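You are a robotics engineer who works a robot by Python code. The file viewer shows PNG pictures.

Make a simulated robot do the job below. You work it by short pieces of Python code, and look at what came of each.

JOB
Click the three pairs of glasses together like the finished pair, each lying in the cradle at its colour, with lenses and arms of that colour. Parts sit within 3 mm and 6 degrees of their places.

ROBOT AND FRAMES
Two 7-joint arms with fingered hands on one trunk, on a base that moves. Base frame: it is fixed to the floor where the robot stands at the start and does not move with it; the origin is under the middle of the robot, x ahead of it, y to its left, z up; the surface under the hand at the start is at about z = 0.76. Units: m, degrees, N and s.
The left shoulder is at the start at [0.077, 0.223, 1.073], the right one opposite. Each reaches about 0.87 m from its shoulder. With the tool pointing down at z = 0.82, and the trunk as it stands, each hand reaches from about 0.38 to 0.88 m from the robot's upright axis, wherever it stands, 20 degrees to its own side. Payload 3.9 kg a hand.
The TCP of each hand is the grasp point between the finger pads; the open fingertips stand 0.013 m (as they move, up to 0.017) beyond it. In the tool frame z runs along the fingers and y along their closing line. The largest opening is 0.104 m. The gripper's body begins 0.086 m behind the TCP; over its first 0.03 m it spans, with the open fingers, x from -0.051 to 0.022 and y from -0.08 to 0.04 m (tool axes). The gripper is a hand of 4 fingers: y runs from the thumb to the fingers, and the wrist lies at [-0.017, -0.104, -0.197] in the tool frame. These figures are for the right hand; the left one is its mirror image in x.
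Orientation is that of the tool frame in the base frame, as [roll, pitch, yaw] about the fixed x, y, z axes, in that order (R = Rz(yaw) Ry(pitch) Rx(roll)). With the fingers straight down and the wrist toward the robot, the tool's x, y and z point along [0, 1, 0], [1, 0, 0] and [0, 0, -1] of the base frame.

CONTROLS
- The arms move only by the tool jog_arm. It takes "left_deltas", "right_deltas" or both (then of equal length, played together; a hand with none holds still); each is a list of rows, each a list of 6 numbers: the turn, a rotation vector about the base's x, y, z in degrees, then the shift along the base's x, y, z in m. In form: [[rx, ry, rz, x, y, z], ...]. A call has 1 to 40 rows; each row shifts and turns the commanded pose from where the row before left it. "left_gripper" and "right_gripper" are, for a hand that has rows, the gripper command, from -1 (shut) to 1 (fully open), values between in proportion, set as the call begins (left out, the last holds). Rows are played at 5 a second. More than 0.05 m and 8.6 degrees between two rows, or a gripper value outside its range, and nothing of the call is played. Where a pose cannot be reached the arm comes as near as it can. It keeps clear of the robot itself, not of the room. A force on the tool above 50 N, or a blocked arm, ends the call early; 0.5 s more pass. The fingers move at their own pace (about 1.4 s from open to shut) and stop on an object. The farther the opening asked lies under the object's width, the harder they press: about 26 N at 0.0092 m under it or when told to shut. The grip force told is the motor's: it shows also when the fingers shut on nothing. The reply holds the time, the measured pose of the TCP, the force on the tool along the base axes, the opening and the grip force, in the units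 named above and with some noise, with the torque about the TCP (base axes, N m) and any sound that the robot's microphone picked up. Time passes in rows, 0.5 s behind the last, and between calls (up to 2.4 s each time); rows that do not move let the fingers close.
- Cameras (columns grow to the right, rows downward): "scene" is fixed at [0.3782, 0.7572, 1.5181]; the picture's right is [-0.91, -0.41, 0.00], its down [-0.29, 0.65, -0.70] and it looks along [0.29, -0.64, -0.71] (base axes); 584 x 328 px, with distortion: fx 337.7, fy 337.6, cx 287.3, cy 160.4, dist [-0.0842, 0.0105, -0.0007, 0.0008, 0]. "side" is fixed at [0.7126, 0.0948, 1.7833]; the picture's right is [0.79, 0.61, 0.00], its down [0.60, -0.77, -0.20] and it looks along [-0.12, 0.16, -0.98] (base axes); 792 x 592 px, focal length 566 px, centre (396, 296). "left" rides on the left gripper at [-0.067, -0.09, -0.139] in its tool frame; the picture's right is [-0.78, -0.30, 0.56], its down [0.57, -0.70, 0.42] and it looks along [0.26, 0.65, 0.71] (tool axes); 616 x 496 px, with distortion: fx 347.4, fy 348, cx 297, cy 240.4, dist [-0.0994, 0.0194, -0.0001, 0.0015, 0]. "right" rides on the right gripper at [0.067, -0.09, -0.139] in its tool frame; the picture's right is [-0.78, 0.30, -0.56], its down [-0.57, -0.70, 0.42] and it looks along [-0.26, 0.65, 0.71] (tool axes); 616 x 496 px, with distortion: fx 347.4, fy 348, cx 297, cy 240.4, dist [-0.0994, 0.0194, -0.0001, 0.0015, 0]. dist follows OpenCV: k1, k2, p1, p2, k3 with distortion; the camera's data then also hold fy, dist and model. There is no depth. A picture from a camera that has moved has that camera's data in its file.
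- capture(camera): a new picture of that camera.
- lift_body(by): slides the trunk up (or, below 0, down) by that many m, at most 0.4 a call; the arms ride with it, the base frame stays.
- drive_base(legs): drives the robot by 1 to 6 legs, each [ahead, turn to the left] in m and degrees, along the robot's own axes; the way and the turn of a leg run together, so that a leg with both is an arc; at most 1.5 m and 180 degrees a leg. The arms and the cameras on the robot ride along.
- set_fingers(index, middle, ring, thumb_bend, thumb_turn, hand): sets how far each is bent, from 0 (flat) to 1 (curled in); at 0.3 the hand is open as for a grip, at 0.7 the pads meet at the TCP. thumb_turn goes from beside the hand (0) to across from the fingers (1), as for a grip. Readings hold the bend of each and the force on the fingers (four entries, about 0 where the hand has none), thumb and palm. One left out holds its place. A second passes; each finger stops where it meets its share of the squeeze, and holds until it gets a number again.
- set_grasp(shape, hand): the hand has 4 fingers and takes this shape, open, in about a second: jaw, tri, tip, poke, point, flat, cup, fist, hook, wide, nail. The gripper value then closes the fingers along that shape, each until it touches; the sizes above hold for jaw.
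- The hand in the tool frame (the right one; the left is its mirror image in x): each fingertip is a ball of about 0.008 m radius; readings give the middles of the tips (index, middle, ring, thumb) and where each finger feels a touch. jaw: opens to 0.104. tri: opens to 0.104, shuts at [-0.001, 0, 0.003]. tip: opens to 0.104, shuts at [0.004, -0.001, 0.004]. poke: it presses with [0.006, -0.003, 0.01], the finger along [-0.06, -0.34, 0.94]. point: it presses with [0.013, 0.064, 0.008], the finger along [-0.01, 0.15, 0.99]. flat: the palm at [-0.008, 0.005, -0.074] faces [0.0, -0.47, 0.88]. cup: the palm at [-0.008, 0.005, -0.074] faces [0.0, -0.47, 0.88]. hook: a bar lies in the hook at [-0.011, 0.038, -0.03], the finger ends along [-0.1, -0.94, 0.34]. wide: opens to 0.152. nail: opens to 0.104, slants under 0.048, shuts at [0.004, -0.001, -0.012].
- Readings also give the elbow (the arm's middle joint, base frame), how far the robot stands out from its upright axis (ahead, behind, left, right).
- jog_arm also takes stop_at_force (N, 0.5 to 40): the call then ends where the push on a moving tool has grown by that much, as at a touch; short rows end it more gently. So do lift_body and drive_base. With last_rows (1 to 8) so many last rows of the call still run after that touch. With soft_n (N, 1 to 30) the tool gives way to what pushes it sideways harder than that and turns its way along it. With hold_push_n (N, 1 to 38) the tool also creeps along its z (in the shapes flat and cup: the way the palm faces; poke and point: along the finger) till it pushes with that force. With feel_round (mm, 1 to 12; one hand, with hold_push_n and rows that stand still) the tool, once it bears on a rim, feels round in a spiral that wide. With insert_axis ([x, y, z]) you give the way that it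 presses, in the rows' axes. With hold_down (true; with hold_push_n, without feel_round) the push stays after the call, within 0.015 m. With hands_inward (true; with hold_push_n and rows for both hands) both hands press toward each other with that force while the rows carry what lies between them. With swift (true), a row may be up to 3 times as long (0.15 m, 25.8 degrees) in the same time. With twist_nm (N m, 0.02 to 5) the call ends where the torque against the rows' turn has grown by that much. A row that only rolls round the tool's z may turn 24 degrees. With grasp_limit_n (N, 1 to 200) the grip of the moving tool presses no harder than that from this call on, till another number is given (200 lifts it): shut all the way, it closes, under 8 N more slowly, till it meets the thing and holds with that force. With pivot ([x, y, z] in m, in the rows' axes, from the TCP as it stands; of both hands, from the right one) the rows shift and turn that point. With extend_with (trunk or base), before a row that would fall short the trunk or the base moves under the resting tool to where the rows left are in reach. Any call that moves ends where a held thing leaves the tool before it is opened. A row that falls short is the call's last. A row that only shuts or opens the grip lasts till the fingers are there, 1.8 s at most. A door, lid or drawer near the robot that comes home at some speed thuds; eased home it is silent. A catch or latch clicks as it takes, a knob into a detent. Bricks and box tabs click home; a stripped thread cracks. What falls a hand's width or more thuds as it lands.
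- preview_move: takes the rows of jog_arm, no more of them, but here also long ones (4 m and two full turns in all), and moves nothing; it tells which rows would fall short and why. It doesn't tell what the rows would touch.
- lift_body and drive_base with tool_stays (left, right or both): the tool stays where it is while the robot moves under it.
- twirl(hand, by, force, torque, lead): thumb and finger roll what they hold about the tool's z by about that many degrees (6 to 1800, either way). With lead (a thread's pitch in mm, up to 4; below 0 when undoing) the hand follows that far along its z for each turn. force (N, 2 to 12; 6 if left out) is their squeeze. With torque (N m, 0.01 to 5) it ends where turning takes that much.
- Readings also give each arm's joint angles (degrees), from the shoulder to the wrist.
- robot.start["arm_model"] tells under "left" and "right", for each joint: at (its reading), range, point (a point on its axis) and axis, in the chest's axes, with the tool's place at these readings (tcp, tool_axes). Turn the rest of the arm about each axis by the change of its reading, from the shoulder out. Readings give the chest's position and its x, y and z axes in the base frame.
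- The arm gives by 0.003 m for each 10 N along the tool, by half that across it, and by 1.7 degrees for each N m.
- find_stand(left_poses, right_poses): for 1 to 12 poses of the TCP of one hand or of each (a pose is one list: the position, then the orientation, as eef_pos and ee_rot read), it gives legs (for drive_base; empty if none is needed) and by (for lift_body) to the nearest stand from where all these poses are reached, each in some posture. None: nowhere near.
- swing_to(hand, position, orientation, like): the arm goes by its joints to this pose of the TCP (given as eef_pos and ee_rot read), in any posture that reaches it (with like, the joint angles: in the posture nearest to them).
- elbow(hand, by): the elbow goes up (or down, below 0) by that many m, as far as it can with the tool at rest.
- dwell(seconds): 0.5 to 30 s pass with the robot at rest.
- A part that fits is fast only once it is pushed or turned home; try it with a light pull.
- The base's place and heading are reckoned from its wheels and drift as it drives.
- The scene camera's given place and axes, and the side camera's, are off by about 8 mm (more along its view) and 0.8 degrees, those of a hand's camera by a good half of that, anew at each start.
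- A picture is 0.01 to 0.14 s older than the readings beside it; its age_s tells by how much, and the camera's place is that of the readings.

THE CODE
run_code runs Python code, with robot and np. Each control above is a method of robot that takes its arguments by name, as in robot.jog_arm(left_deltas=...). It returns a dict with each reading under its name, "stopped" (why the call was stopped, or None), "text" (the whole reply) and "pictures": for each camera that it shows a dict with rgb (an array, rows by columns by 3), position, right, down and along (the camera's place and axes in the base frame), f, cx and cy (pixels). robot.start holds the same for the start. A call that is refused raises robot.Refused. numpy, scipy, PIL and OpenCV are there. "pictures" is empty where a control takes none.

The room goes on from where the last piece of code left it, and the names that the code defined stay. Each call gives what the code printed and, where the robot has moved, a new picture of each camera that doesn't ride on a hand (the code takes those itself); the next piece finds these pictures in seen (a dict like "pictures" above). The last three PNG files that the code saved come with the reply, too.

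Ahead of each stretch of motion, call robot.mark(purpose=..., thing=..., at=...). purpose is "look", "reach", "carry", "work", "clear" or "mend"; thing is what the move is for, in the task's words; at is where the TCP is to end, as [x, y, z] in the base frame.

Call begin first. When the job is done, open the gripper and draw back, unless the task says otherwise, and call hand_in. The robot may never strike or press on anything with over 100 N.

Request:
begin()

```text
The code runs in /workdir/runs/start0.
time: 0.0
left_eef_pos: [0.458, 0.3969, 1.0369]
left_ee_rot: [-180.0, 0.0, 90.0]
left_wrist_force: [-0.6, 0.3, -0.5]
left_ft_torque: [0.01, 0.01, 0.04]
left_gripper_width: 0.1037
left_grip_force: 0.0
left_shape: jaw
left_bend: [0.3, 0.3, 0.3, 0.3, 0.98]
left_finger forces: [0.0, 0.0, 0.0, 0.0, 0.0, 0.0]
left_fingertips: [[-0.0121, 0.0588, 0.0023], [0.0108, 0.0595, 0.0032], [0.0351, 0.0604, -0.0003], [0.0004, -0.0594, 0.0002]]
left_joint angles: [19.0, 53.8, 27.4, 129.7, 62.2, -115.0, 23.5]
left_elbow: [0.1736, 0.4569, 0.9347]
right_eef_pos: [0.543, -0.1429, 0.9977]
right_ee_rot: [-179.9, 0.0, 89.9]
right_wrist_force: [-0.3, 0.1, 0.6]
right_ft_torque: [0.0, 0.03, 0.03]
right_gripper_width: 0.1037
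right_grip_force: 0.1
right_shape: jaw
right_bend: [0.3, 0.3, 0.3, 0.3, 0.98]
right_finger forces: [0.0, 0.0, 0.0, 0.0, 0.0, 0.0]
right_fingertips: [[0.0122, 0.0592, 0.003], [-0.0114, 0.0593, 0.0039], [-0.0345, 0.059, -0.0001], [-0.0001, -0.0597, 0.0008]]
right_joint angles: [61.5, 68.6, -41.6, 129.6, 62.5, -91.5, 68.6]
right_elbow: [0.2702, -0.4464, 1.0747]
trunk travel left (down, up): [-0.525, 0.415]
robot x, y, heading: [-0.0009, 0.0011, 0.3]
stands out: [0.621, 0.235, 0.536, 0.516]
chest position: [0.0001, -0.0003, 1.0719]
chest axes: [[1.0, 0.0, -0.0002], [0.0, 1.0, -0.0001], [0.0002, 0.0001, 1.0]]
at 0 s; pictures: scene, side
```

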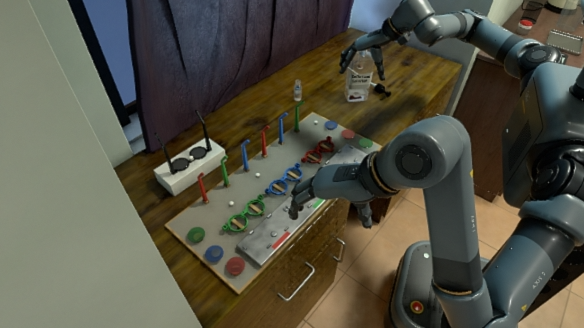

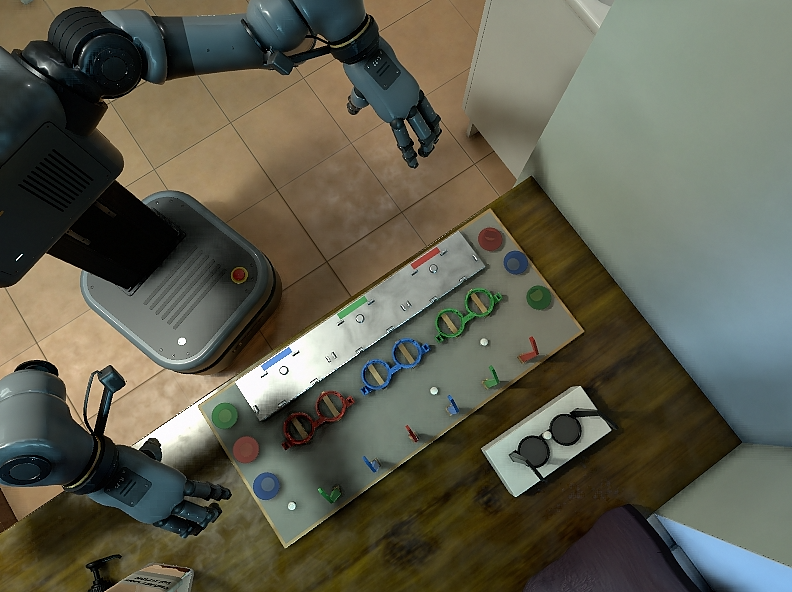

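```python
import cv2, os
from PIL import Image
print(robot.start.keys())
print(robot.start['pictures'].keys())
for k,v in robot.start['pictures'].items():
    print(k,{a:(b if a!='rgb' else b.shape) for a,b in v.items()})
print(robot.start['arm_model'])
s=robot.start['pictures']['side']['rgb']
Image.fromarray(s[190:560,180:640]).resize((1610,1295),Image.LANCZOS).save('a.png')
s=robot.start['pictures']['scene']['rgb']
Image.fromarray(s[70:310,140:400]).resize((1300,1200),Image.LANCZOS).save('b.png')
r=robot.capture(camera='right'); l=robot.capture(camera='left')
print(r.keys())
Image.fromarray(np.hstack([l['pictures']['left']['rgb'],r['pictures']['right']['rgb']])).save('c.png')
```

```text
dict_keys(['stopped', 'text', 'time', 'left_eef_pos', 'left_ee_rot', 'left_wrist_force', 'left_ft_torque', 'left_gripper_width', 'left_grip_force', 'left_shape', 'left_bend', 'left_finger forces', 'left_fingertips', 'left_joint angles', 'left_elbow', 'right_eef_pos', 'right_ee_rot', 'right_wrist_force', 'right_ft_torque', 'right_gripper_width', 'right_grip_force', 'right_shape', 'right_bend', 'right_finger forces', 'right_fingertips', 'right_joint angles', 'right_elbow', 'trunk travel left (down, up)', 'robot x, y, heading', 'stands out', 'chest position', 'chest axes', 'pictures', 'arm_model'])
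dict_keys(['scene', 'right', 'left', 'side'])
scene {'position': array([0.3782, 0.7572, 1.5181]), 'right': array([-0.9132, -0.4075,  0.    ]), 'down': array([-0.2891,  0.6479, -0.7047]), 'along': array([ 0.2872, -0.6435, -0.7095]), 'f': 337.7, 'cx': 287.3, 'cy': 160.4, 'fy': 337.6, 'dist': array([-0.0842,  0.0105, -0.0007,  0.0008,  0.    ]), 'model': 'radial', 'age_s': 0.041, 'rgb': (328, 584, 3)}
right {'position': array([ 0.4545, -0.076 ,  1.1382]), 'right': array([ 0.2959, -0.7765,  0.5563]), 'down': array([-0.7025, -0.5716, -0.4242]), 'along': array([ 0.6473, -0.2654, -0.7145]), 'f': 347.4, 'cx': 297.0, 'cy': 240.4, 'fy': 348.0, 'dist': array([-0.0994,  0.0194, -0.0001,  0.0015,  0.    ]), 'model': 'radial', 'age_s': 0.056, 'rgb': (496, 616, 3)}
left {'position': array([0.3687, 0.3296, 1.1749]), 'right': array([-0.2967, -0.7758, -0.5569]), 'down': array([-0.701 ,  0.5729, -0.4246]), 'along': array([ 0.6485,  0.2644, -0.7139]), 'f': 347.4, 'cx': 297.0, 'cy': 240.4, 'fy': 348.0, 'dist': array([-0.0994,  0.0194, -0.0001,  0.0015,  0.    ]), 'model': 'radial', 'age_s': 0.045, 'rgb': (496, 616, 3)}
side {'position': array([0.7126, 0.0948, 1.7833]), 'right': array([0.7899, 0.6132, 0.    ]), 'down': array([ 0.6005, -0.7737, -0.2019]), 'along': array([-0.1238,  0.1595, -0.9794]), 'f': 565.5, 'cx': 396.0, 'cy': 296.0, 'age_s': 0.052, 'rgb': (592, 792, 3)}
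{'left': {'at': [19.03, 53.83, 27.42, 129.71, 62.21, -115.02, 23.47], 'range': [[-66.0, 170.0], [-23.0, 147.0], [-147.0, 147.0], [2.0, 144.0], [-164.0, 164.0], [-115.0, 115.0], [-172.0, 172.0]], 'point': [[0.0698, 0.1535, 0.0001], [0.0765, 0.2227, 0.0012], [0.0992, 0.2916, -0.0464], [0.1745, 0.458, -0.1385], [0.2394, 0.4405, -0.0476], [0.3539, 0.4133, 0.1614], [0.387, 0.4133, 0.1175]], 'axis': [[0.0, -0.9553, -0.2956], [0.9453, -0.0964, 0.3116], [-0.2617, -0.7944, 0.5482], [0.6081, -0.5768, -0.5455], [-0.4093, 0.3609, -0.838], [-0.3182, -0.9172, -0.2396], [-0.6018, 0.0001, 0.7987]], 'slides': [False, False, False, False, False, False, False], 'tcp': [0.4583, 0.3965, -0.0352], 'tool_axes': [[0.0001, 1.0, 0.0], [1.0, -0.0001, 0.0], [0.0, 0.0, -1.0]]}, 'right': {'at': [61.52, 68.61, -41.64, 129.64, 62.47, -91.51, 68.62], 'range': [[-66.0, 170.0], [-23.0, 147.0], [-147.0, 147.0], [2.0, 144.0], [-164.0, 164.0], [-115.0, 115.0], [-172.0, 172.0]], 'point': [[0.0698, -0.1536, 0.0001], [0.0879, -0.2199, 0.0103], [0.1354, -0.2924, 0.0057], [0.2706, -0.4459, 0.003], [0.3288, -0.3538, 0.0331], [0.4386, -0.1607, 0.1234], [0.4717, -0.1607, 0.0795]], 'axis': [[0.0, -0.9554, 0.2955], [-0.4768, -0.2597, -0.8398], [0.5481, -0.8348, -0.053], [-0.1968, -0.1903, 0.9618], [0.2764, 0.9304, 0.2407], [0.7432, -0.3657, 0.5603], [0.6018, -0.0006, -0.7986]], 'slides': [False, False, False, False, False, False, False], 'tcp': [0.5431, -0.144, -0.0731], 'tool_axes': [[0.0013, 1.0, 0.0003], [1.0, -0.0013, 0.0], [0.0, 0.0003, -1.0]]}}
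dict_keys(['stopped', 'text', 'taken', 'pictures'])
at 0 s; pictures: a.png, b.png, c.png
```

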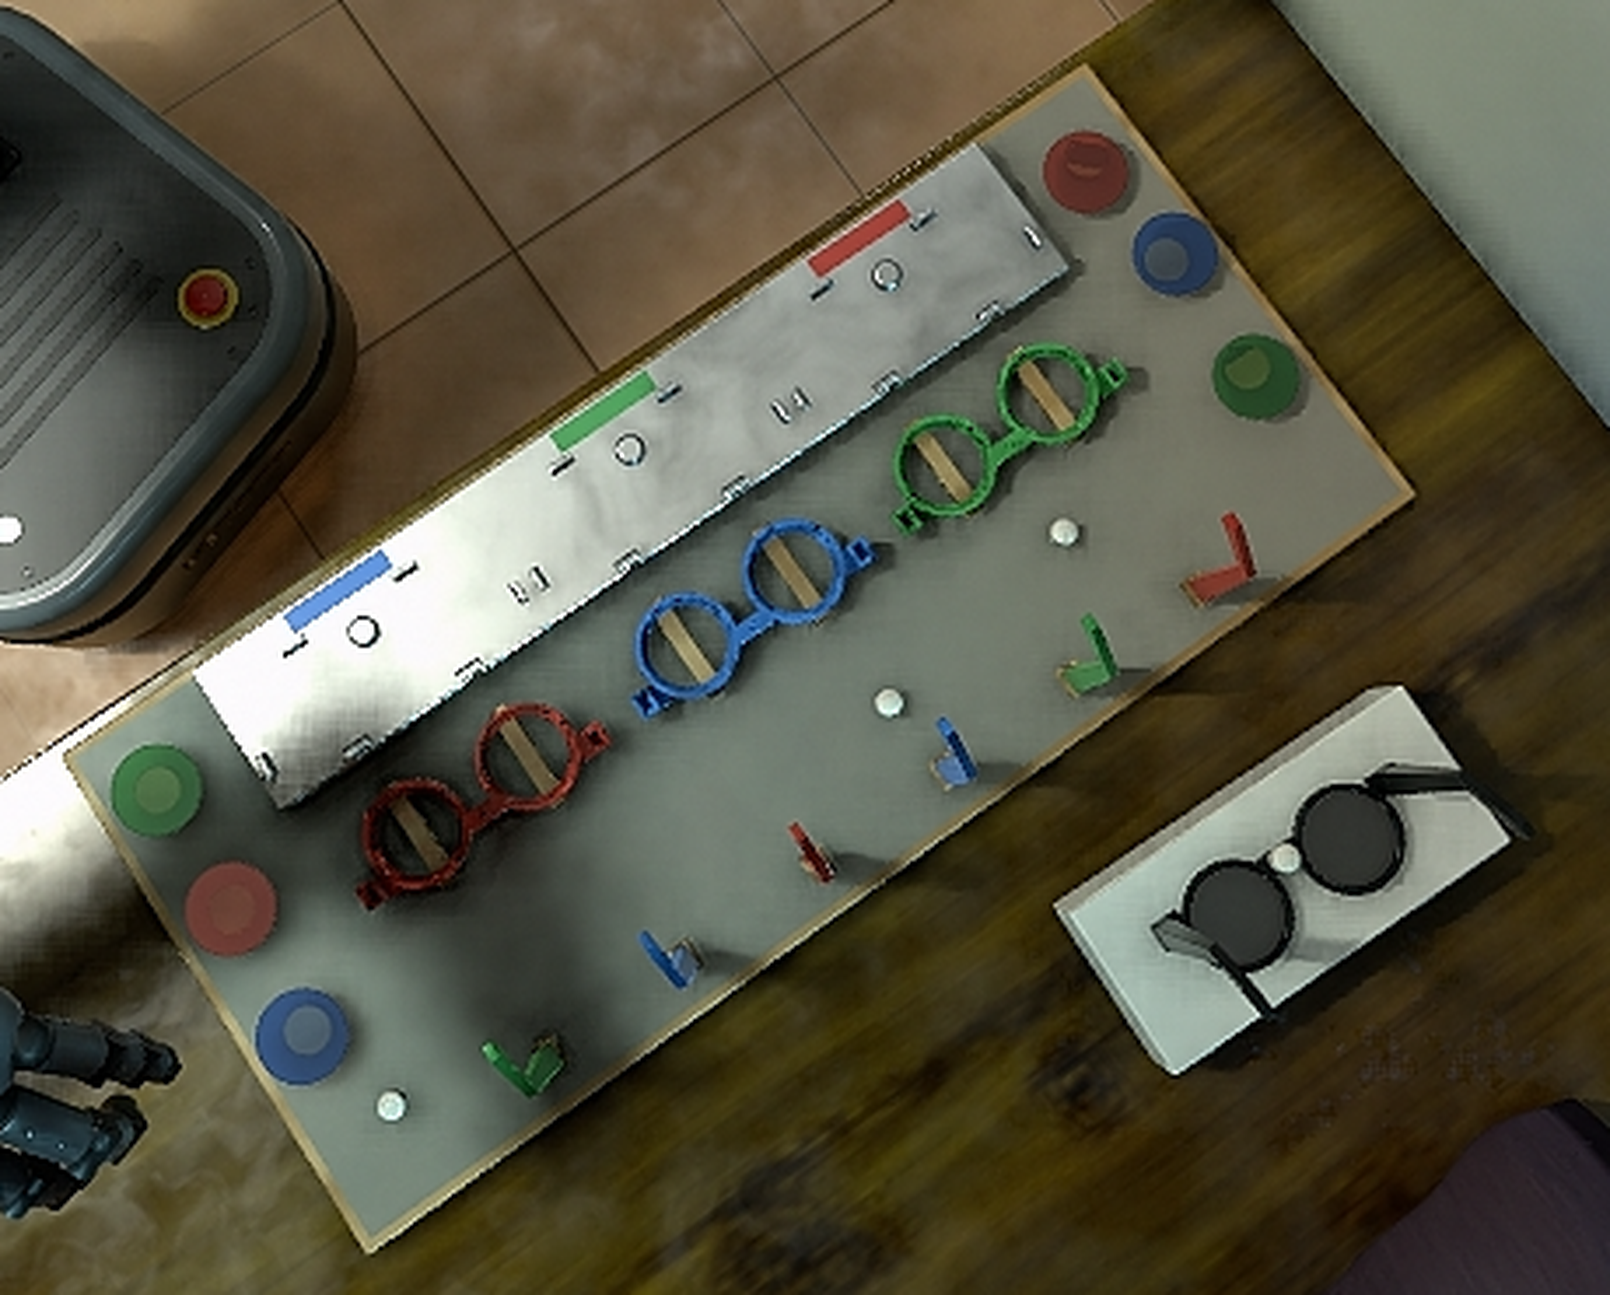

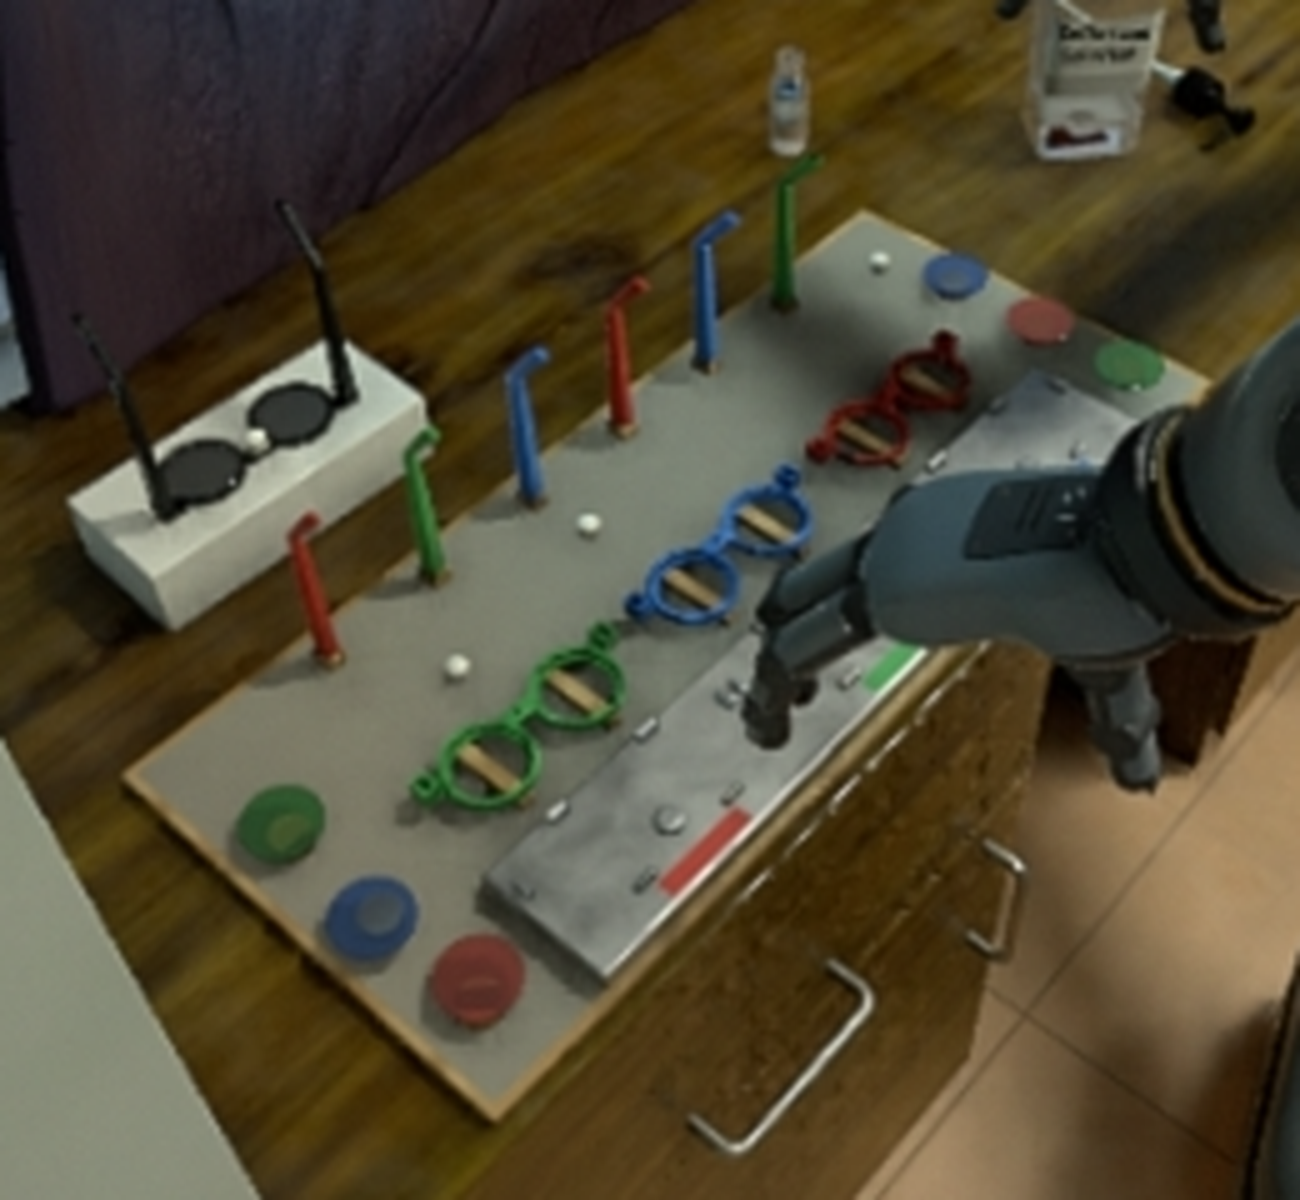

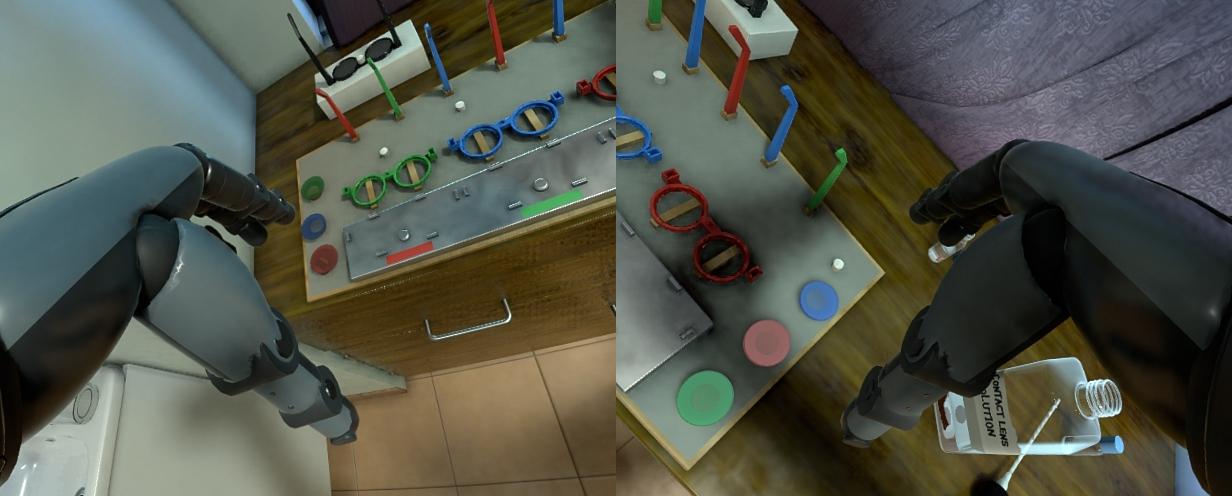

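```python
def cap(cam,n=6):
    ims=[]
    for i in range(n):
        p=robot.capture(camera=cam)['pictures'][cam]; ims.append(p['rgb'].astype(np.float32))
    p=dict(p); p['rgb']=np.clip(np.mean(ims,0)+.5,0,255).astype(np.uint8); return p
def crop(p,x0,y0,x1,y1,sc=6,gain=1.0,gamma=1.0):
    im=p['rgb'][y0:y1,x0:x1].astype(np.float32)/255
    im=np.clip((im*gain)**gamma,0,1)
    im=cv2.resize(im,None,fx=sc,fy=sc,interpolation=cv2.INTER_CUBIC)
    return (np.clip(im,0,1)*255).astype(np.uint8)
def save(im,n): Image.fromarray(im).save(n)
P0={c:cap(c,8) for c in ['side','scene','left','right']}
save(crop(P0['side'],470,375,630,505,9,gamma=.6),'a.png')
save(crop(P0['left'],280,0,616,300,5,gamma=.75),'b.png')
save(crop(P0['right'],0,0,290,480,3,gamma=.7),'c.png')
```

```text
at 0 s; pictures: a.png, b.png, c.png
```

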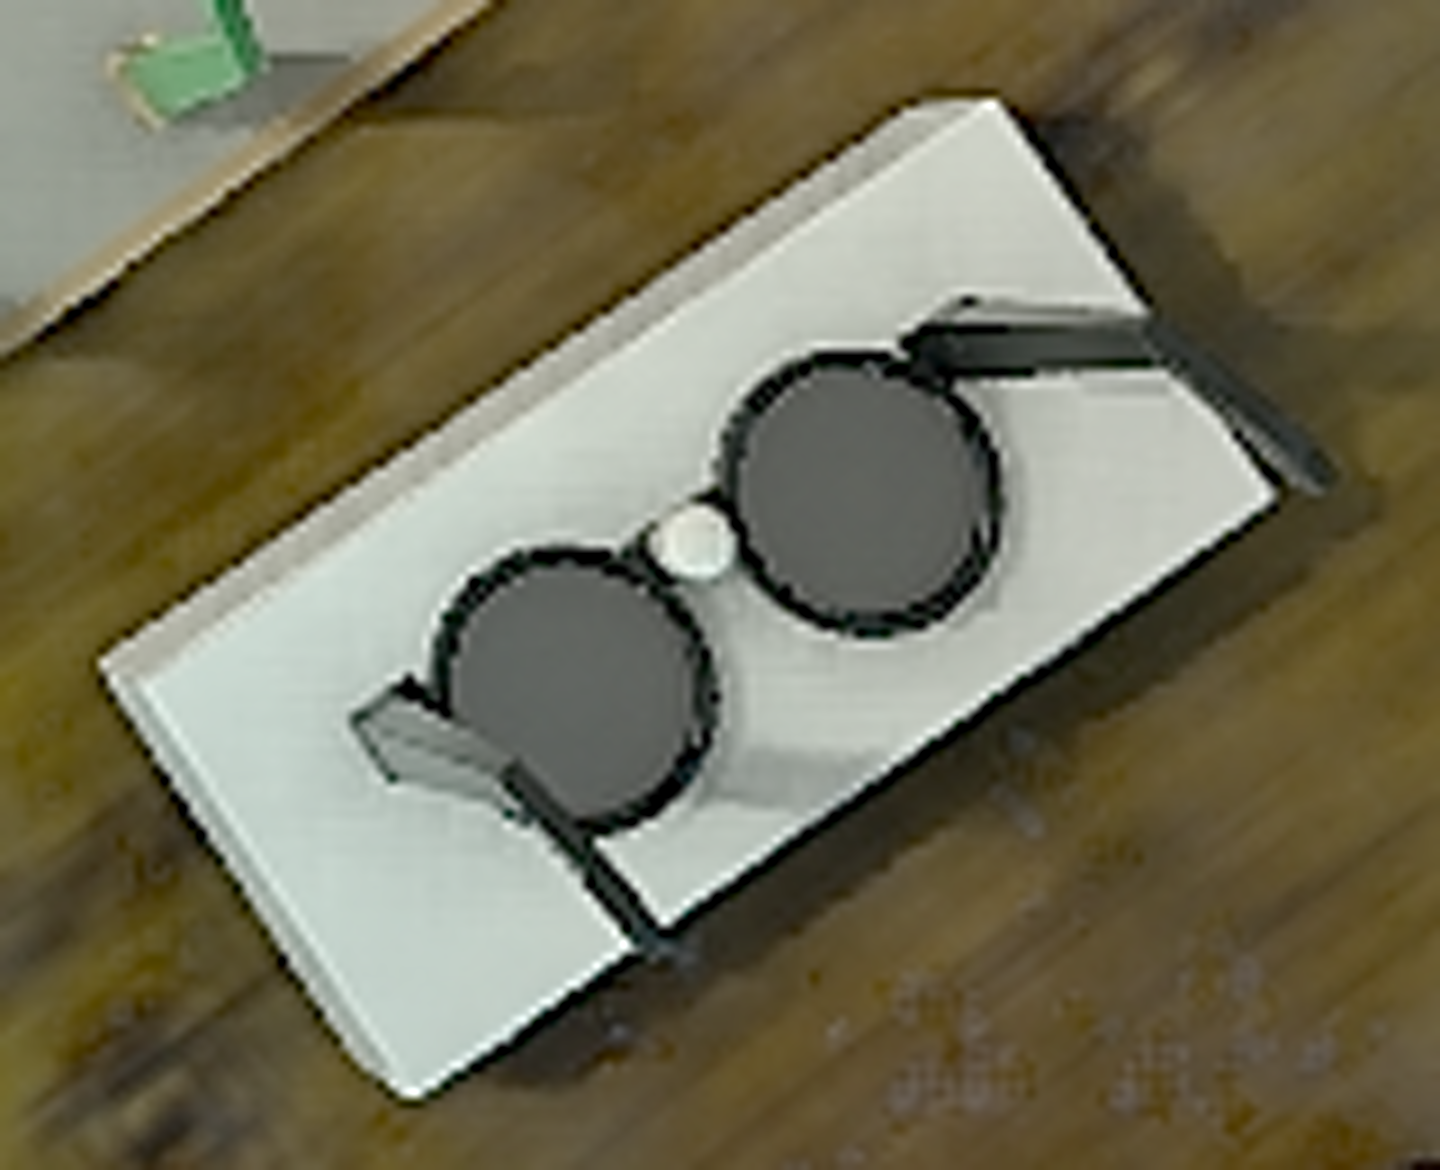

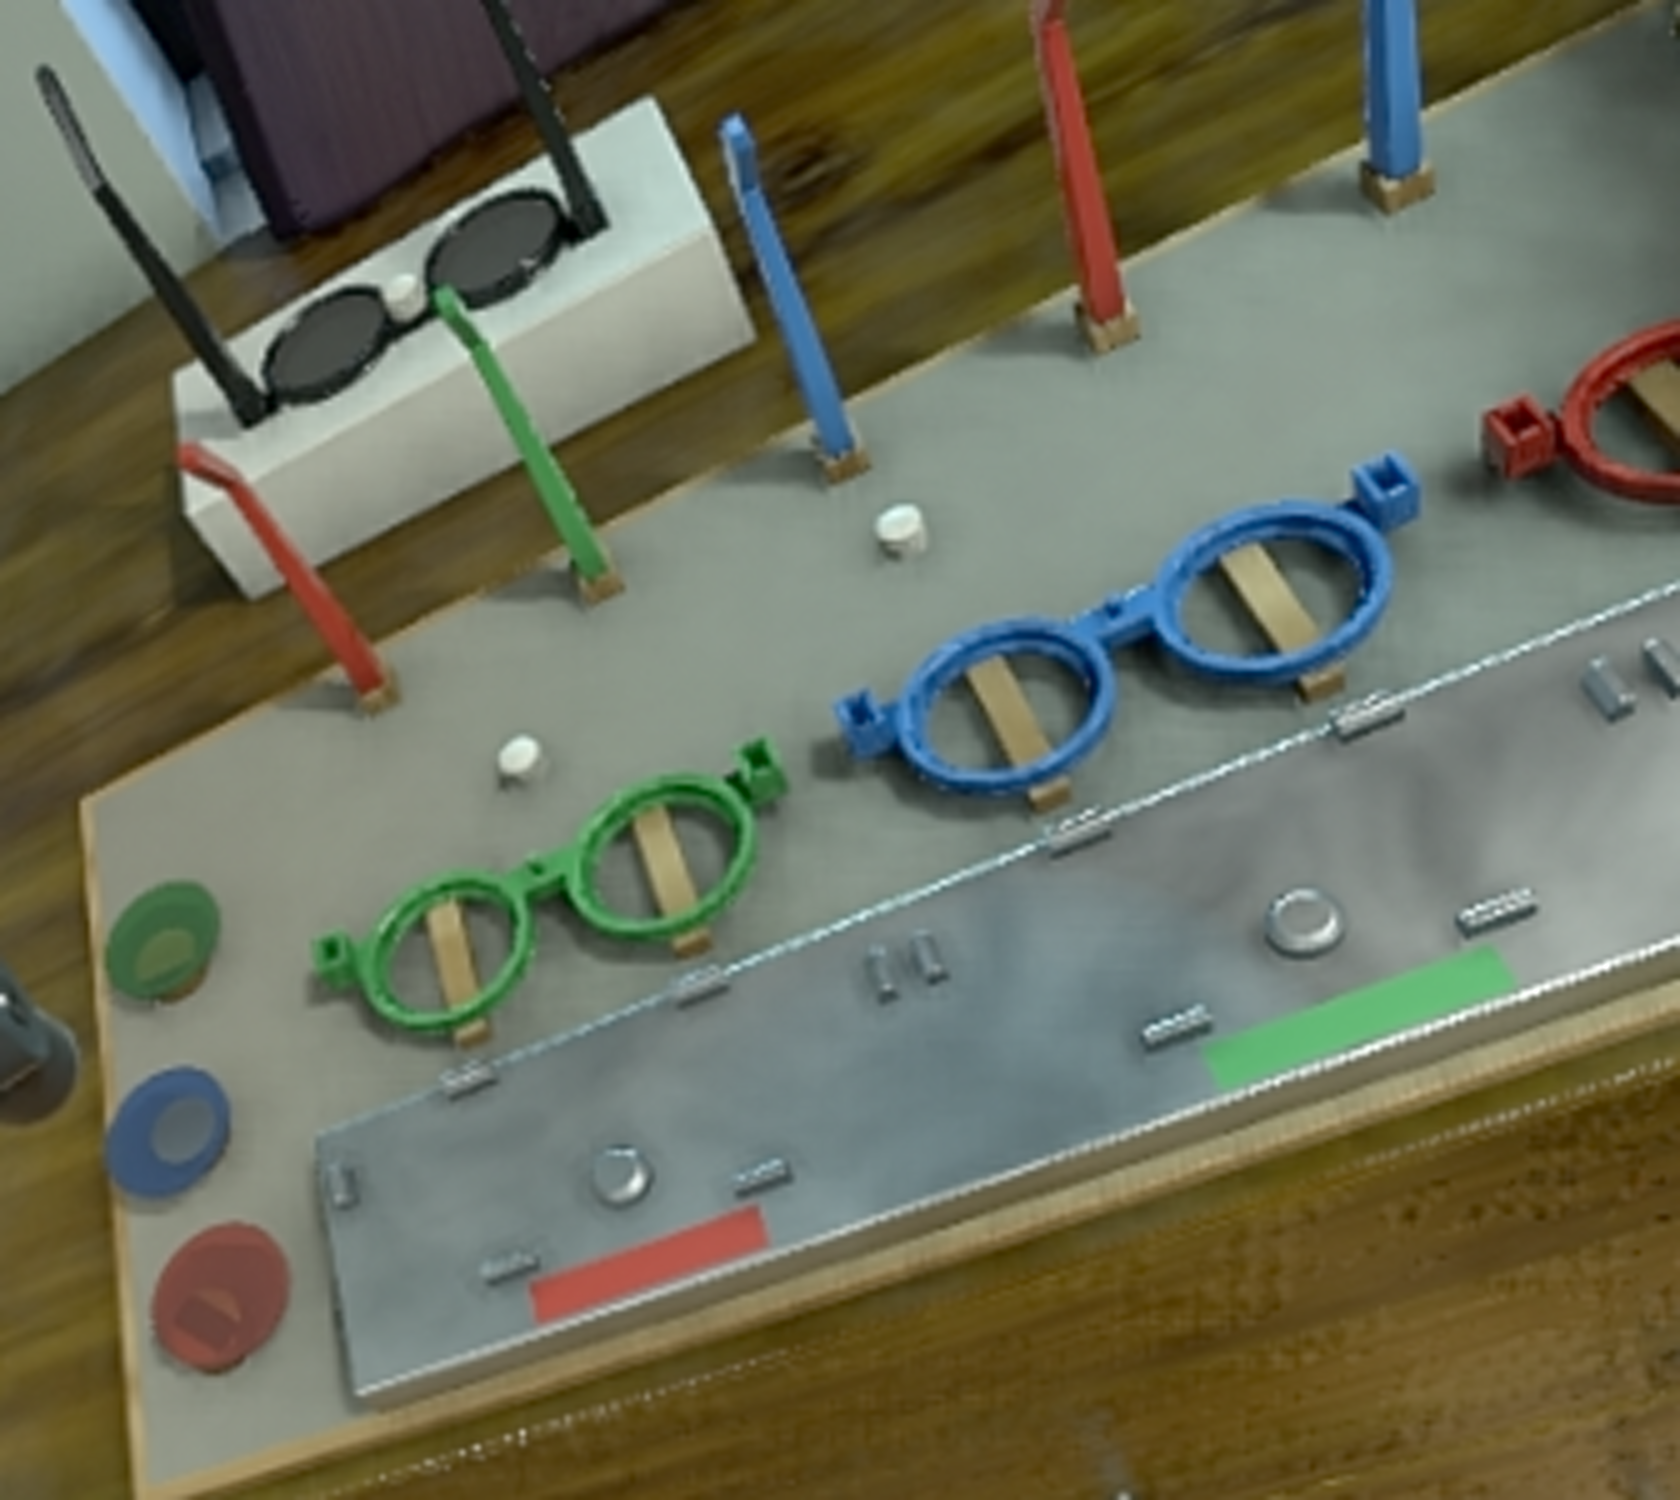

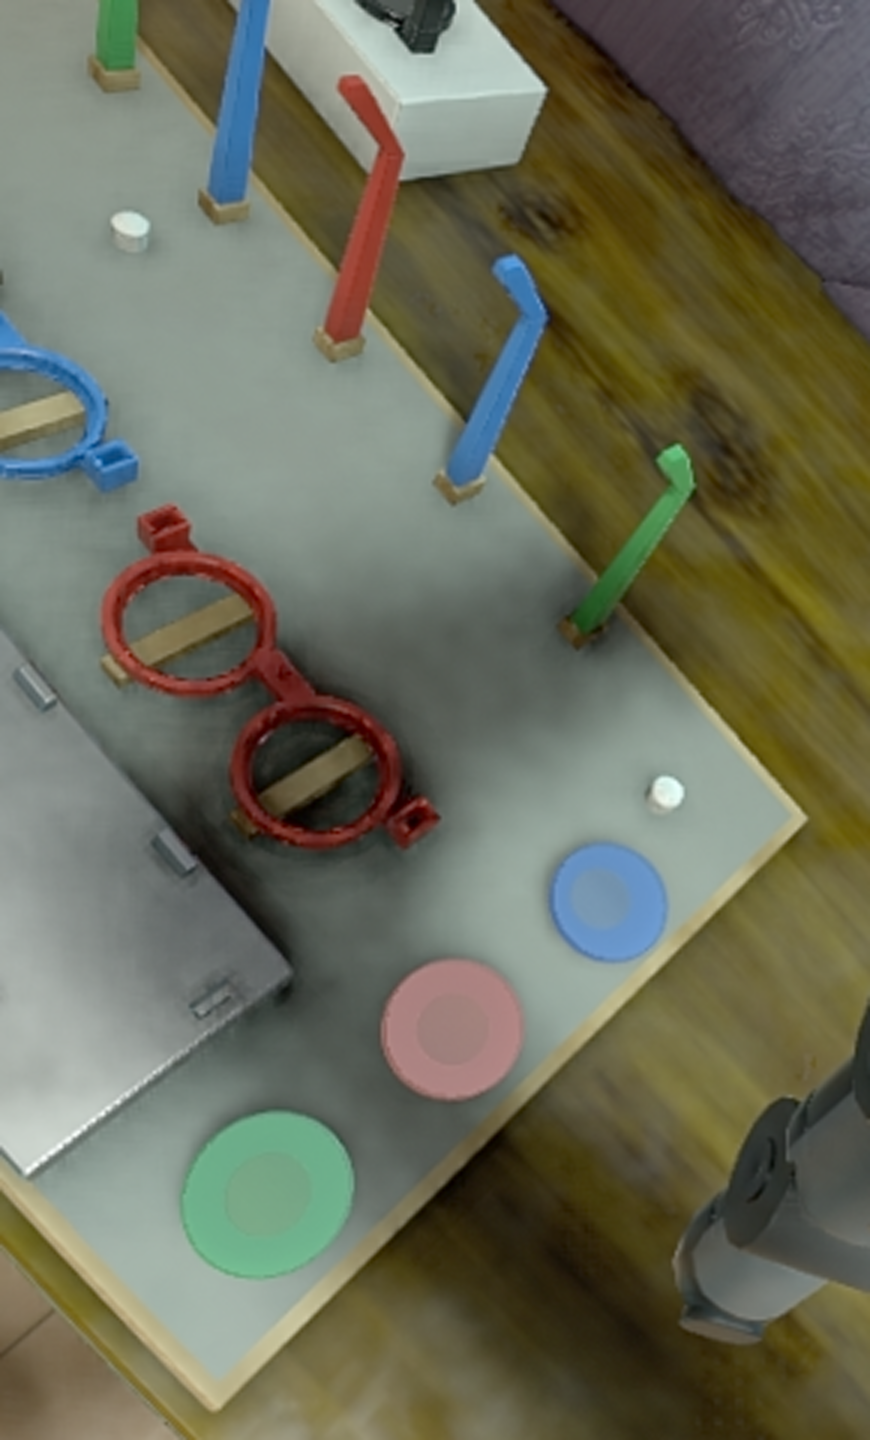

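```python
from scipy.spatial.transform import Rotation as Rot
from scipy.optimize import least_squares
np.set_printoptions(precision=4,suppress=True,linewidth=150)
def Kd(p):
    K=np.array([[p['f'],0,p['cx']],[0,p.get('fy',p['f']),p['cy']],[0,0,1.]]); d=np.array(p.get('dist',np.zeros(5)),float); return K,d
def camR(p):
    R=np.array([p['right'],p['down'],p['along']],float).T
    u,_,vt=np.linalg.svd(R); return u@vt
def proj(p,X):
    X=np.atleast_2d(np.asarray(X,float)); K,d=Kd(p)
    Xc=(X-p['position'])@camR(p)
    x=Xc[:,0]/Xc[:,2]; y=Xc[:,1]/Xc[:,2]; r2=x*x+y*y
    f=1+d[0]*r2+d[1]*r2**2+d[4]*r2**3
    xd=x*f+2*d[2]*x*y+d[3]*(r2+2*x*x); yd=y*f+d[2]*(r2+2*y*y)+2*d[3]*x*y
    return np.c_[K[0,0]*xd+K[0,2],K[1,1]*yd+K[1,2]]
def ray(p,uv):
    K,d=Kd(p); uv=np.atleast_2d(np.asarray(uv,float))
    n=cv2.undistortPointsIter(uv.reshape(-1,1,2),K,d,None,None,(3,50,1e-9)).reshape(-1,2)
    v=np.c_[n,np.ones(len(n))]@camR(p).T
    return v/np.linalg.norm(v,axis=1,keepdims=True)
def onz(p,uv,z):
    v=ray(p,uv); t=(z-p['position'][2])/v[:,2]; return p['position']+v*t[:,None]
def tri(obs):
    A=np.zeros((3,3));b=np.zeros(3)
    for p,uv in obs:
        v=ray(p,uv)[0]; M=np.eye(3)-np.outer(v,v); A+=M; b+=M@p['position']
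    X=np.linalg.solve(A,b); return X,[np.round(proj(p,X)[0]-uv,1) for p,uv in obs]
def cuv(x0,y0,sc,u,v): return np.array([x0+(u+.5)/sc-.5,y0+(v+.5)/sc-.5])
S=lambda u,v:(P0['side'],cuv(180,190,3.5,u,v))
C=lambda u,v:(P0['scene'],cuv(140,70,5,u,v))
L=lambda u,v:(P0['left'],cuv(280,0,5,u,v))
Rr=lambda u,v:(P0['right'],cuv(0,0,3,u,v))
pts={
'trayFL':[S(1414,494),C(123,777),L(82,800)],
'trayNL':[S(1087,65),C(497,1121),L(138,1502)],
'trayFR':[S(370,1252),C(864,208),Rr(806,817)],
'trayNR':[S(64,755),Rr(217,1412)],
'w1':[S(1064,530),C(457,663),L(519,753)],
'w2':[S(889,701),C(589,521),L(899,521),Rr(130,224)],
'w3':[S(391,1105),C(879,259),Rr(666,790)],
'plateFL':[S(1071,267),C(482,877),L(314,1138)],
'plateNL':[S(977,143),C(606,979),L(356,1394)],
'plateFR':[S(281,809),C(1035,368),Rr(292,970)],
'plateNR':[S(191,672),Rr(26,1174)],
'lensLG':[S(1256,377),C(281,823),L(164,940)],
'lensLB':[S(1176,254),C(371,917),L(169,1132)],
'lensLR':[S(1087,172),C(478,979),L(221,1296)],
'lensRG':[S(157,790),C(1129,365),Rr(268,1193)],
'lensRR':[S(232,909),C(1041,320),Rr(452,1028)],
'lensRB':[S(302,1036),C(955,275),Rr(609,902)],
'sockB_R':[S(648,703),C(787,474),L(1385,476),Rr(115,455)],
'sockR_L':[S(595,738),C(820,446),L(1518,420),Rr(163,521)],
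'tipR1':[S(1230,517),C(315,517),L(187,452)],
'tipB3':[S(944,722),C(543,352),L(733,122)],
'tipR4':[S(795,828),C(641,283),Rr(350,85)],
'tipG6':[S(489,1047),C(817,159),Rr(670,456)],
}
for k,o in pts.items(): print(k,*tri(o))
```

```text
trayFL [0.8938 0.4212 0.766 ] [array([ 1.6, -0.8]), array([-0.6, -4.2]), array([1.4, 5.9])]
trayNL [0.6206 0.5053 0.7649] [array([ 0. , -0.2]), array([-3.2, -4.3]), array([1.7, 8.1])]
trayFR [ 0.7029 -0.1905  0.7745] [array([ 1.2, -0.5]), array([-0.5, -1.2]), array([-2. ,  3.2])]
trayNR [ 0.4371 -0.1056  0.7943] [array([-0.3,  0.9]), array([-2.2,  0.1])]
w1 [0.76   0.2907 0.7802] [array([ 0.8, -0.5]), array([-0.8, -3.1]), array([1.2, 5.7])]
w2 [0.7424 0.1675 0.7835] [array([ 1.4, -0.3]), array([-1.1, -3.2]), array([0.9, 4.2]), array([-3.2,  2.4])]
w3 [ 0.6692 -0.1309  0.7821] [array([ 1.8, -0.6]), array([-0.5, -1.4]), array([-2.4,  4.2])]
plateFL [0.6811 0.404  0.7821] [array([ 0.5, -0.5]), array([-1.8, -3.6]), array([1.8, 6.6])]
plateNL [0.6015 0.4281 0.7808] [array([ 0.1, -0.4]), array([-2.7, -3.8]), array([2.1, 7.8])]
plateFR [ 0.5374 -0.0583  0.787 ] [array([ 1.1, -0.2]), array([-1.5, -1.1]), array([-4.4,  6.9])]
plateNR [ 0.4639 -0.035   0.8082] [array([0., 1.]), array([-2.8,  0.6])]
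lensLG [0.792  0.4166 0.7781] [array([ 0.9, -0.4]), array([-1. , -3.7]), array([1.2, 5.9])]
lensLB [0.7208 0.4443 0.7782] [array([ 0.5, -0.2]), array([-1.5, -3.7]), array([1.2, 6.3])]
lensLR [0.6571 0.4518 0.7776] [array([ 0.2, -0.2]), array([-2.1, -3.7]), array([1.4, 6.8])]
lensRG [ 0.4824 -0.0895  0.7828] [array([ 1.2, -0.2]), array([-1.4, -0.8]), array([-3.7,  7.8])]
lensRR [ 0.5484 -0.1094  0.7837] [array([ 0.9, -0.6]), array([-1.4, -1. ]), array([-3. ,  6.3])]
lensRB [ 0.615  -0.1331  0.7837] [array([ 1.6, -0.4]), array([-0.8, -1.3]), array([-2.8,  4.9])]
sockB_R [0.6482 0.0926 0.7928] [array([ 1. , -0.2]), array([-1.6, -3.2]), array([0.8, 4.9]), array([-4.4,  3.6])]
sockR_L [0.6381 0.0643 0.7939] [array([ 1.3, -0.7]), array([-1.6, -2.9]), array([1.5, 4.4]), array([-3.4,  3.7])]
tipR1 [0.8089 0.3172 0.9041] [array([ 0.7, -0.9]), array([-0.6, -3.4]), array([1.5, 6. ])]
tipB3 [0.7612 0.1664 0.908 ] [array([ 0.6, -1.3]), array([-0.7, -2.8]), array([1.8, 5.9])]
tipR4 [0.739  0.0904 0.9044] [array([ 1.2, -0.4]), array([-0.6, -2. ]), array([-4.5,  4.6])]
tipG6 [ 0.6914 -0.0602  0.9064] [array([ 1.1, -0.7]), array([-0.6, -1.6]), array([-3.6,  4.4])]
at 0 s; pictures: none, as the robot has not moved
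```

```python
def corr(p,d):
    q=dict(p); R=camR(p); R2=R@Rot.from_rotvec(d[3:6]).as_matrix()
    q['position']=np.array(p['position'])+R@d[:3]; q['right'],q['down'],q['along']=R2[:,0],R2[:,1],R2[:,2]; return q
cams=['side','scene','left','right']
def nm(p):
    for c in cams:
        if p is P0[c]: return c
keys=list(pts); X0=np.array([tri(pts[k])[0] for k in keys])
sig={'side':(.006,.6),'scene':(.006,.6),'left':(.003,.33),'right':(.003,.33)}
groups=[['trayFL','trayNL','trayFR','trayNR'],['plateFL','plateNL','plateFR','plateNR'],['w1','w2','w3'],['lensLG','lensLB','lensLR','lensRG','lensRR','lensRB'],['sockB_R','sockR_L']]
def res(x):
    D={c:x[6*i:6*i+6] for i,c in enumerate(cams)}; Q={c:corr(P0[c],D[c]) for c in cams}
    X=x[24:].reshape(-1,3); r=[]
    for k,Xi in zip(keys,X):
        for p,uv in pts[k]: r+=list((proj(Q[nm(p)],Xi)[0]-uv)/.5)
    for c in cams: r+=list(D[c][:3]/sig[c][0])+list(np.degrees(D[c][3:])/sig[c][1])
    for g in groups:
        z=np.array([X[keys.index(k),2] for k in g]); r+=list((z-z.mean())/.0003)
    return np.array(r)
sol=least_squares(res,np.r_[np.zeros(24),X0.ravel()],loss='soft_l1',x_scale=.01)
D0={c:sol.x[6*i:6*i+6] for i,c in enumerate(cams)}
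for c in cams: print(c,D0[c][:3]*1000,np.degrees(D0[c][3:]))
Q0={c:corr(P0[c],D0[c]) for c in cams}
XX=dict(zip(keys,sol.x[24:].reshape(-1,3)))
for k in keys: print(k,XX[k],[np.round(proj(Q0[nm(p)],XX[k])[0]-uv,1) for p,uv in pts[k]])
e=(XX['trayFL']-XX['trayFR']+XX['trayNL']-XX['trayNR']); TH=np.arctan2(-e[0],e[1]); print(np.degrees(TH))
O=(XX['trayFL']+XX['trayFR']+XX['trayNL']+XX['trayNR'])/4; O[2]=0; print(O)
RT=Rot.from_euler('z',TH).as_matrix()
def T2B(t): return np.asarray(t,float)@RT.T+O
def B2T(b): return (np.asarray(b,float)-O)@RT
for k in keys: print(k,B2T(XX[k]))
def rect(p,z,u0,u1,v0,v1,ppm=4000,gamma=.75,grid=0.02):
    # image up = +u (away from robot), image left = +v
    us=u1-np.arange(int((u1-u0)*ppm))/ppm; vs=v1-np.arange(int((v1-v0)*ppm))/ppm
    V,U=np.meshgrid(vs,us); uv=proj(p,T2B(np.c_[U.ravel(),V.ravel(),np.full(U.size,z)])).reshape(U.shape+(2,)).astype(np.float32)
    im=cv2.remap(p['rgb'],uv[...,0],uv[...,1],cv2.INTER_CUBIC)
    im=(255*(im/255.)**gamma).astype(np.uint8).copy()
    if grid:
        for u in np.arange(np.ceil(u0/grid)*grid,u1,grid):
            y=int(round((u1-u)*ppm)); cv2.line(im,(0,y),(8,y),(255,255,0),1); cv2.putText(im,'%d'%round(u*1000),(10,y+4),0,.4,(255,255,0),1)
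        for v in np.arange(np.ceil(v0/grid)*grid,v1,grid):
            x=int(round((v1-v)*ppm)); cv2.line(im,(x,0),(x,8),(255,255,0),1); cv2.putText(im,'%d'%round(v*1000),(x-10,20),0,.4,(255,255,0),1)
    return im
save(rect(Q0['side'],0.785,-.16,.16,-.34,.34,2500),'a.png')
save(rect(Q0['left'],0.785,-.16,.16,-.14,.34,3500),'b.png')
save(rect(Q0['right'],0.785,-.16,.16,-.34,0.06,3500),'c.png')
```

```text
side [ 1.579  -0.8766 -2.0673] [-0.1226  0.178  -0.3554]
scene [-9.0085 -6.5746 13.6018] [0.1545 0.0504 0.7136]
left [-1.1029  1.2172 -0.2324] [-0.3356 -0.1042  0.1141]
right [-0.2794  1.9344 -0.3551] [ 0.1996  0.0014 -0.171 ]
trayFL [0.8959 0.4207 0.7734] [array([ 0.3, -0.1]), array([ 0.1, -0.3]), array([0.2, 0.1])]
trayNL [0.6249 0.5037 0.7734] [array([-0.1,  0.1]), array([-0.5, -0.5]), array([-0. ,  0.5])]
trayFR [ 0.709  -0.1914  0.7735] [array([-0.2,  0.2]), array([-0.2,  0.4]), array([-0.1, -0.1])]
trayNR [ 0.436  -0.1097  0.7734] [array([-1.3,  0.5]), array([-0.2, -0.2])]
w1 [0.7644 0.2913 0.7835] [array([0.1, 0.2]), array([0.2, 0.4]), array([-0.,  0.])]
w2 [0.7462 0.1683 0.7835] [array([0.1, 0. ]), array([0.1, 0.2]), array([0.2, 0. ]), array([ 0.1, -0.2])]
w3 [ 0.6742 -0.1311  0.7835] [array([ 0.2, -0.2]), array([ 0.3, -0.1]), array([0.2, 0. ])]
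plateFL [0.6851 0.404  0.7883] [array([ 0.1, -0.2]), array([0. , 0.1]), array([ 0.1, -0.2])]
plateNL [0.606  0.4276 0.7882] [array([-0. , -0.3]), array([-0.2, -0.3]), array([0., 0.])]
plateFR [ 0.543  -0.0586  0.7883] [array([0. , 0.2]), array([-0.,  0.]), array([-0.1,  0. ])]
plateNR [ 0.4643 -0.0351  0.7883] [array([0.4, 0. ]), array([0. , 0.1])]
lensLG [0.795  0.4164 0.7846] [array([-0. ,  0.1]), array([0.2, 0.2]), array([-0.1, -0.1])]
lensLB [0.7242 0.4439 0.7846] [array([-0.1,  0.2]), array([0.2, 0.4]), array([-0.2, -0.1])]
lensLR [0.661  0.4512 0.7846] [array([-0.2,  0.1]), array([0.1, 0.2]), array([-0.2, -0.1])]
lensRG [ 0.4878 -0.0895  0.7846] [array([ 0.1, -0.2]), array([0.2, 0.1]), array([ 0.1, -0. ])]
lensRR [ 0.5538 -0.1094  0.7846] [array([-0.1, -0.4]), array([-0.2,  0.1]), array([ 0.2, -0. ])]
lensRB [ 0.6203 -0.1334  0.7846] [array([ 0.2, -0.1]), array([ 0.2, -0. ]), array([0.1, 0. ])]
sockB_R [0.6525 0.0926 0.7924] [array([-0.2,  0.2]), array([-0.1, -0.5]), array([-0.2, -0.1]), array([-0.3,  0.1])]
sockR_L [0.6425 0.0648 0.7925] [array([ 0.3, -0.6]), array([-0.2, -0.1]), array([0., 0.]), array([0.2, 0.2])]
tipR1 [0.8125 0.3177 0.9081] [array([-0.1, -0. ]), array([-0.1, -0.1]), array([0., 0.])]
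tipB3 [0.7663 0.1668 0.9098] [array([-0. , -0.1]), array([-0.3, -0.2]), array([0.1, 0.1])]
tipR4 [0.7432 0.091  0.9068] [array([0. , 0.1]), array([0.1, 0. ]), array([-0.1, -0. ])]
tipG6 [ 0.6967 -0.0602  0.907 ] [array([-0.,  0.]), array([-0.1, -0.1]), array([-0.1,  0. ])]
-17.043935110998117
[0.6664 0.1558 0.    ]
trayFL [0.1417 0.3205 0.7734]
trayNL [-0.1417  0.3205  0.7734]
trayFR [ 0.1425 -0.3195  0.7735]
trayNR [-0.1425 -0.3215  0.7734]
w1 [0.0539 0.1582 0.7835]
w2 [0.0726 0.0353 0.7835]
w3 [ 0.0916 -0.2721  0.7835]
plateFL [-0.0549  0.2427  0.7883]
plateNL [-0.1375  0.2421  0.7882]
plateFR [-0.0552 -0.2412  0.7883]
plateNR [-0.1373 -0.2418  0.7883]
lensLG [0.0465 0.2868 0.7846]
lensLB [-0.0292  0.2924  0.7846]
lensLR [-0.0918  0.2808  0.7846]
lensRG [-0.0989 -0.2869  0.7846]
lensRR [-0.0299 -0.2866  0.7846]
lensRB [ 0.0406 -0.2901  0.7846]
sockB_R [ 0.0052 -0.0645  0.7924]
sockR_L [ 0.0038 -0.0941  0.7925]
tipR1 [0.0922 0.1976 0.9081]
tipB3 [0.0922 0.0398 0.9098]
tipR4 [ 0.0924 -0.0395  0.9068]
tipG6 [ 0.0922 -0.1977  0.907 ]
at 0 s; pictures: a.png, b.png, c.png
```

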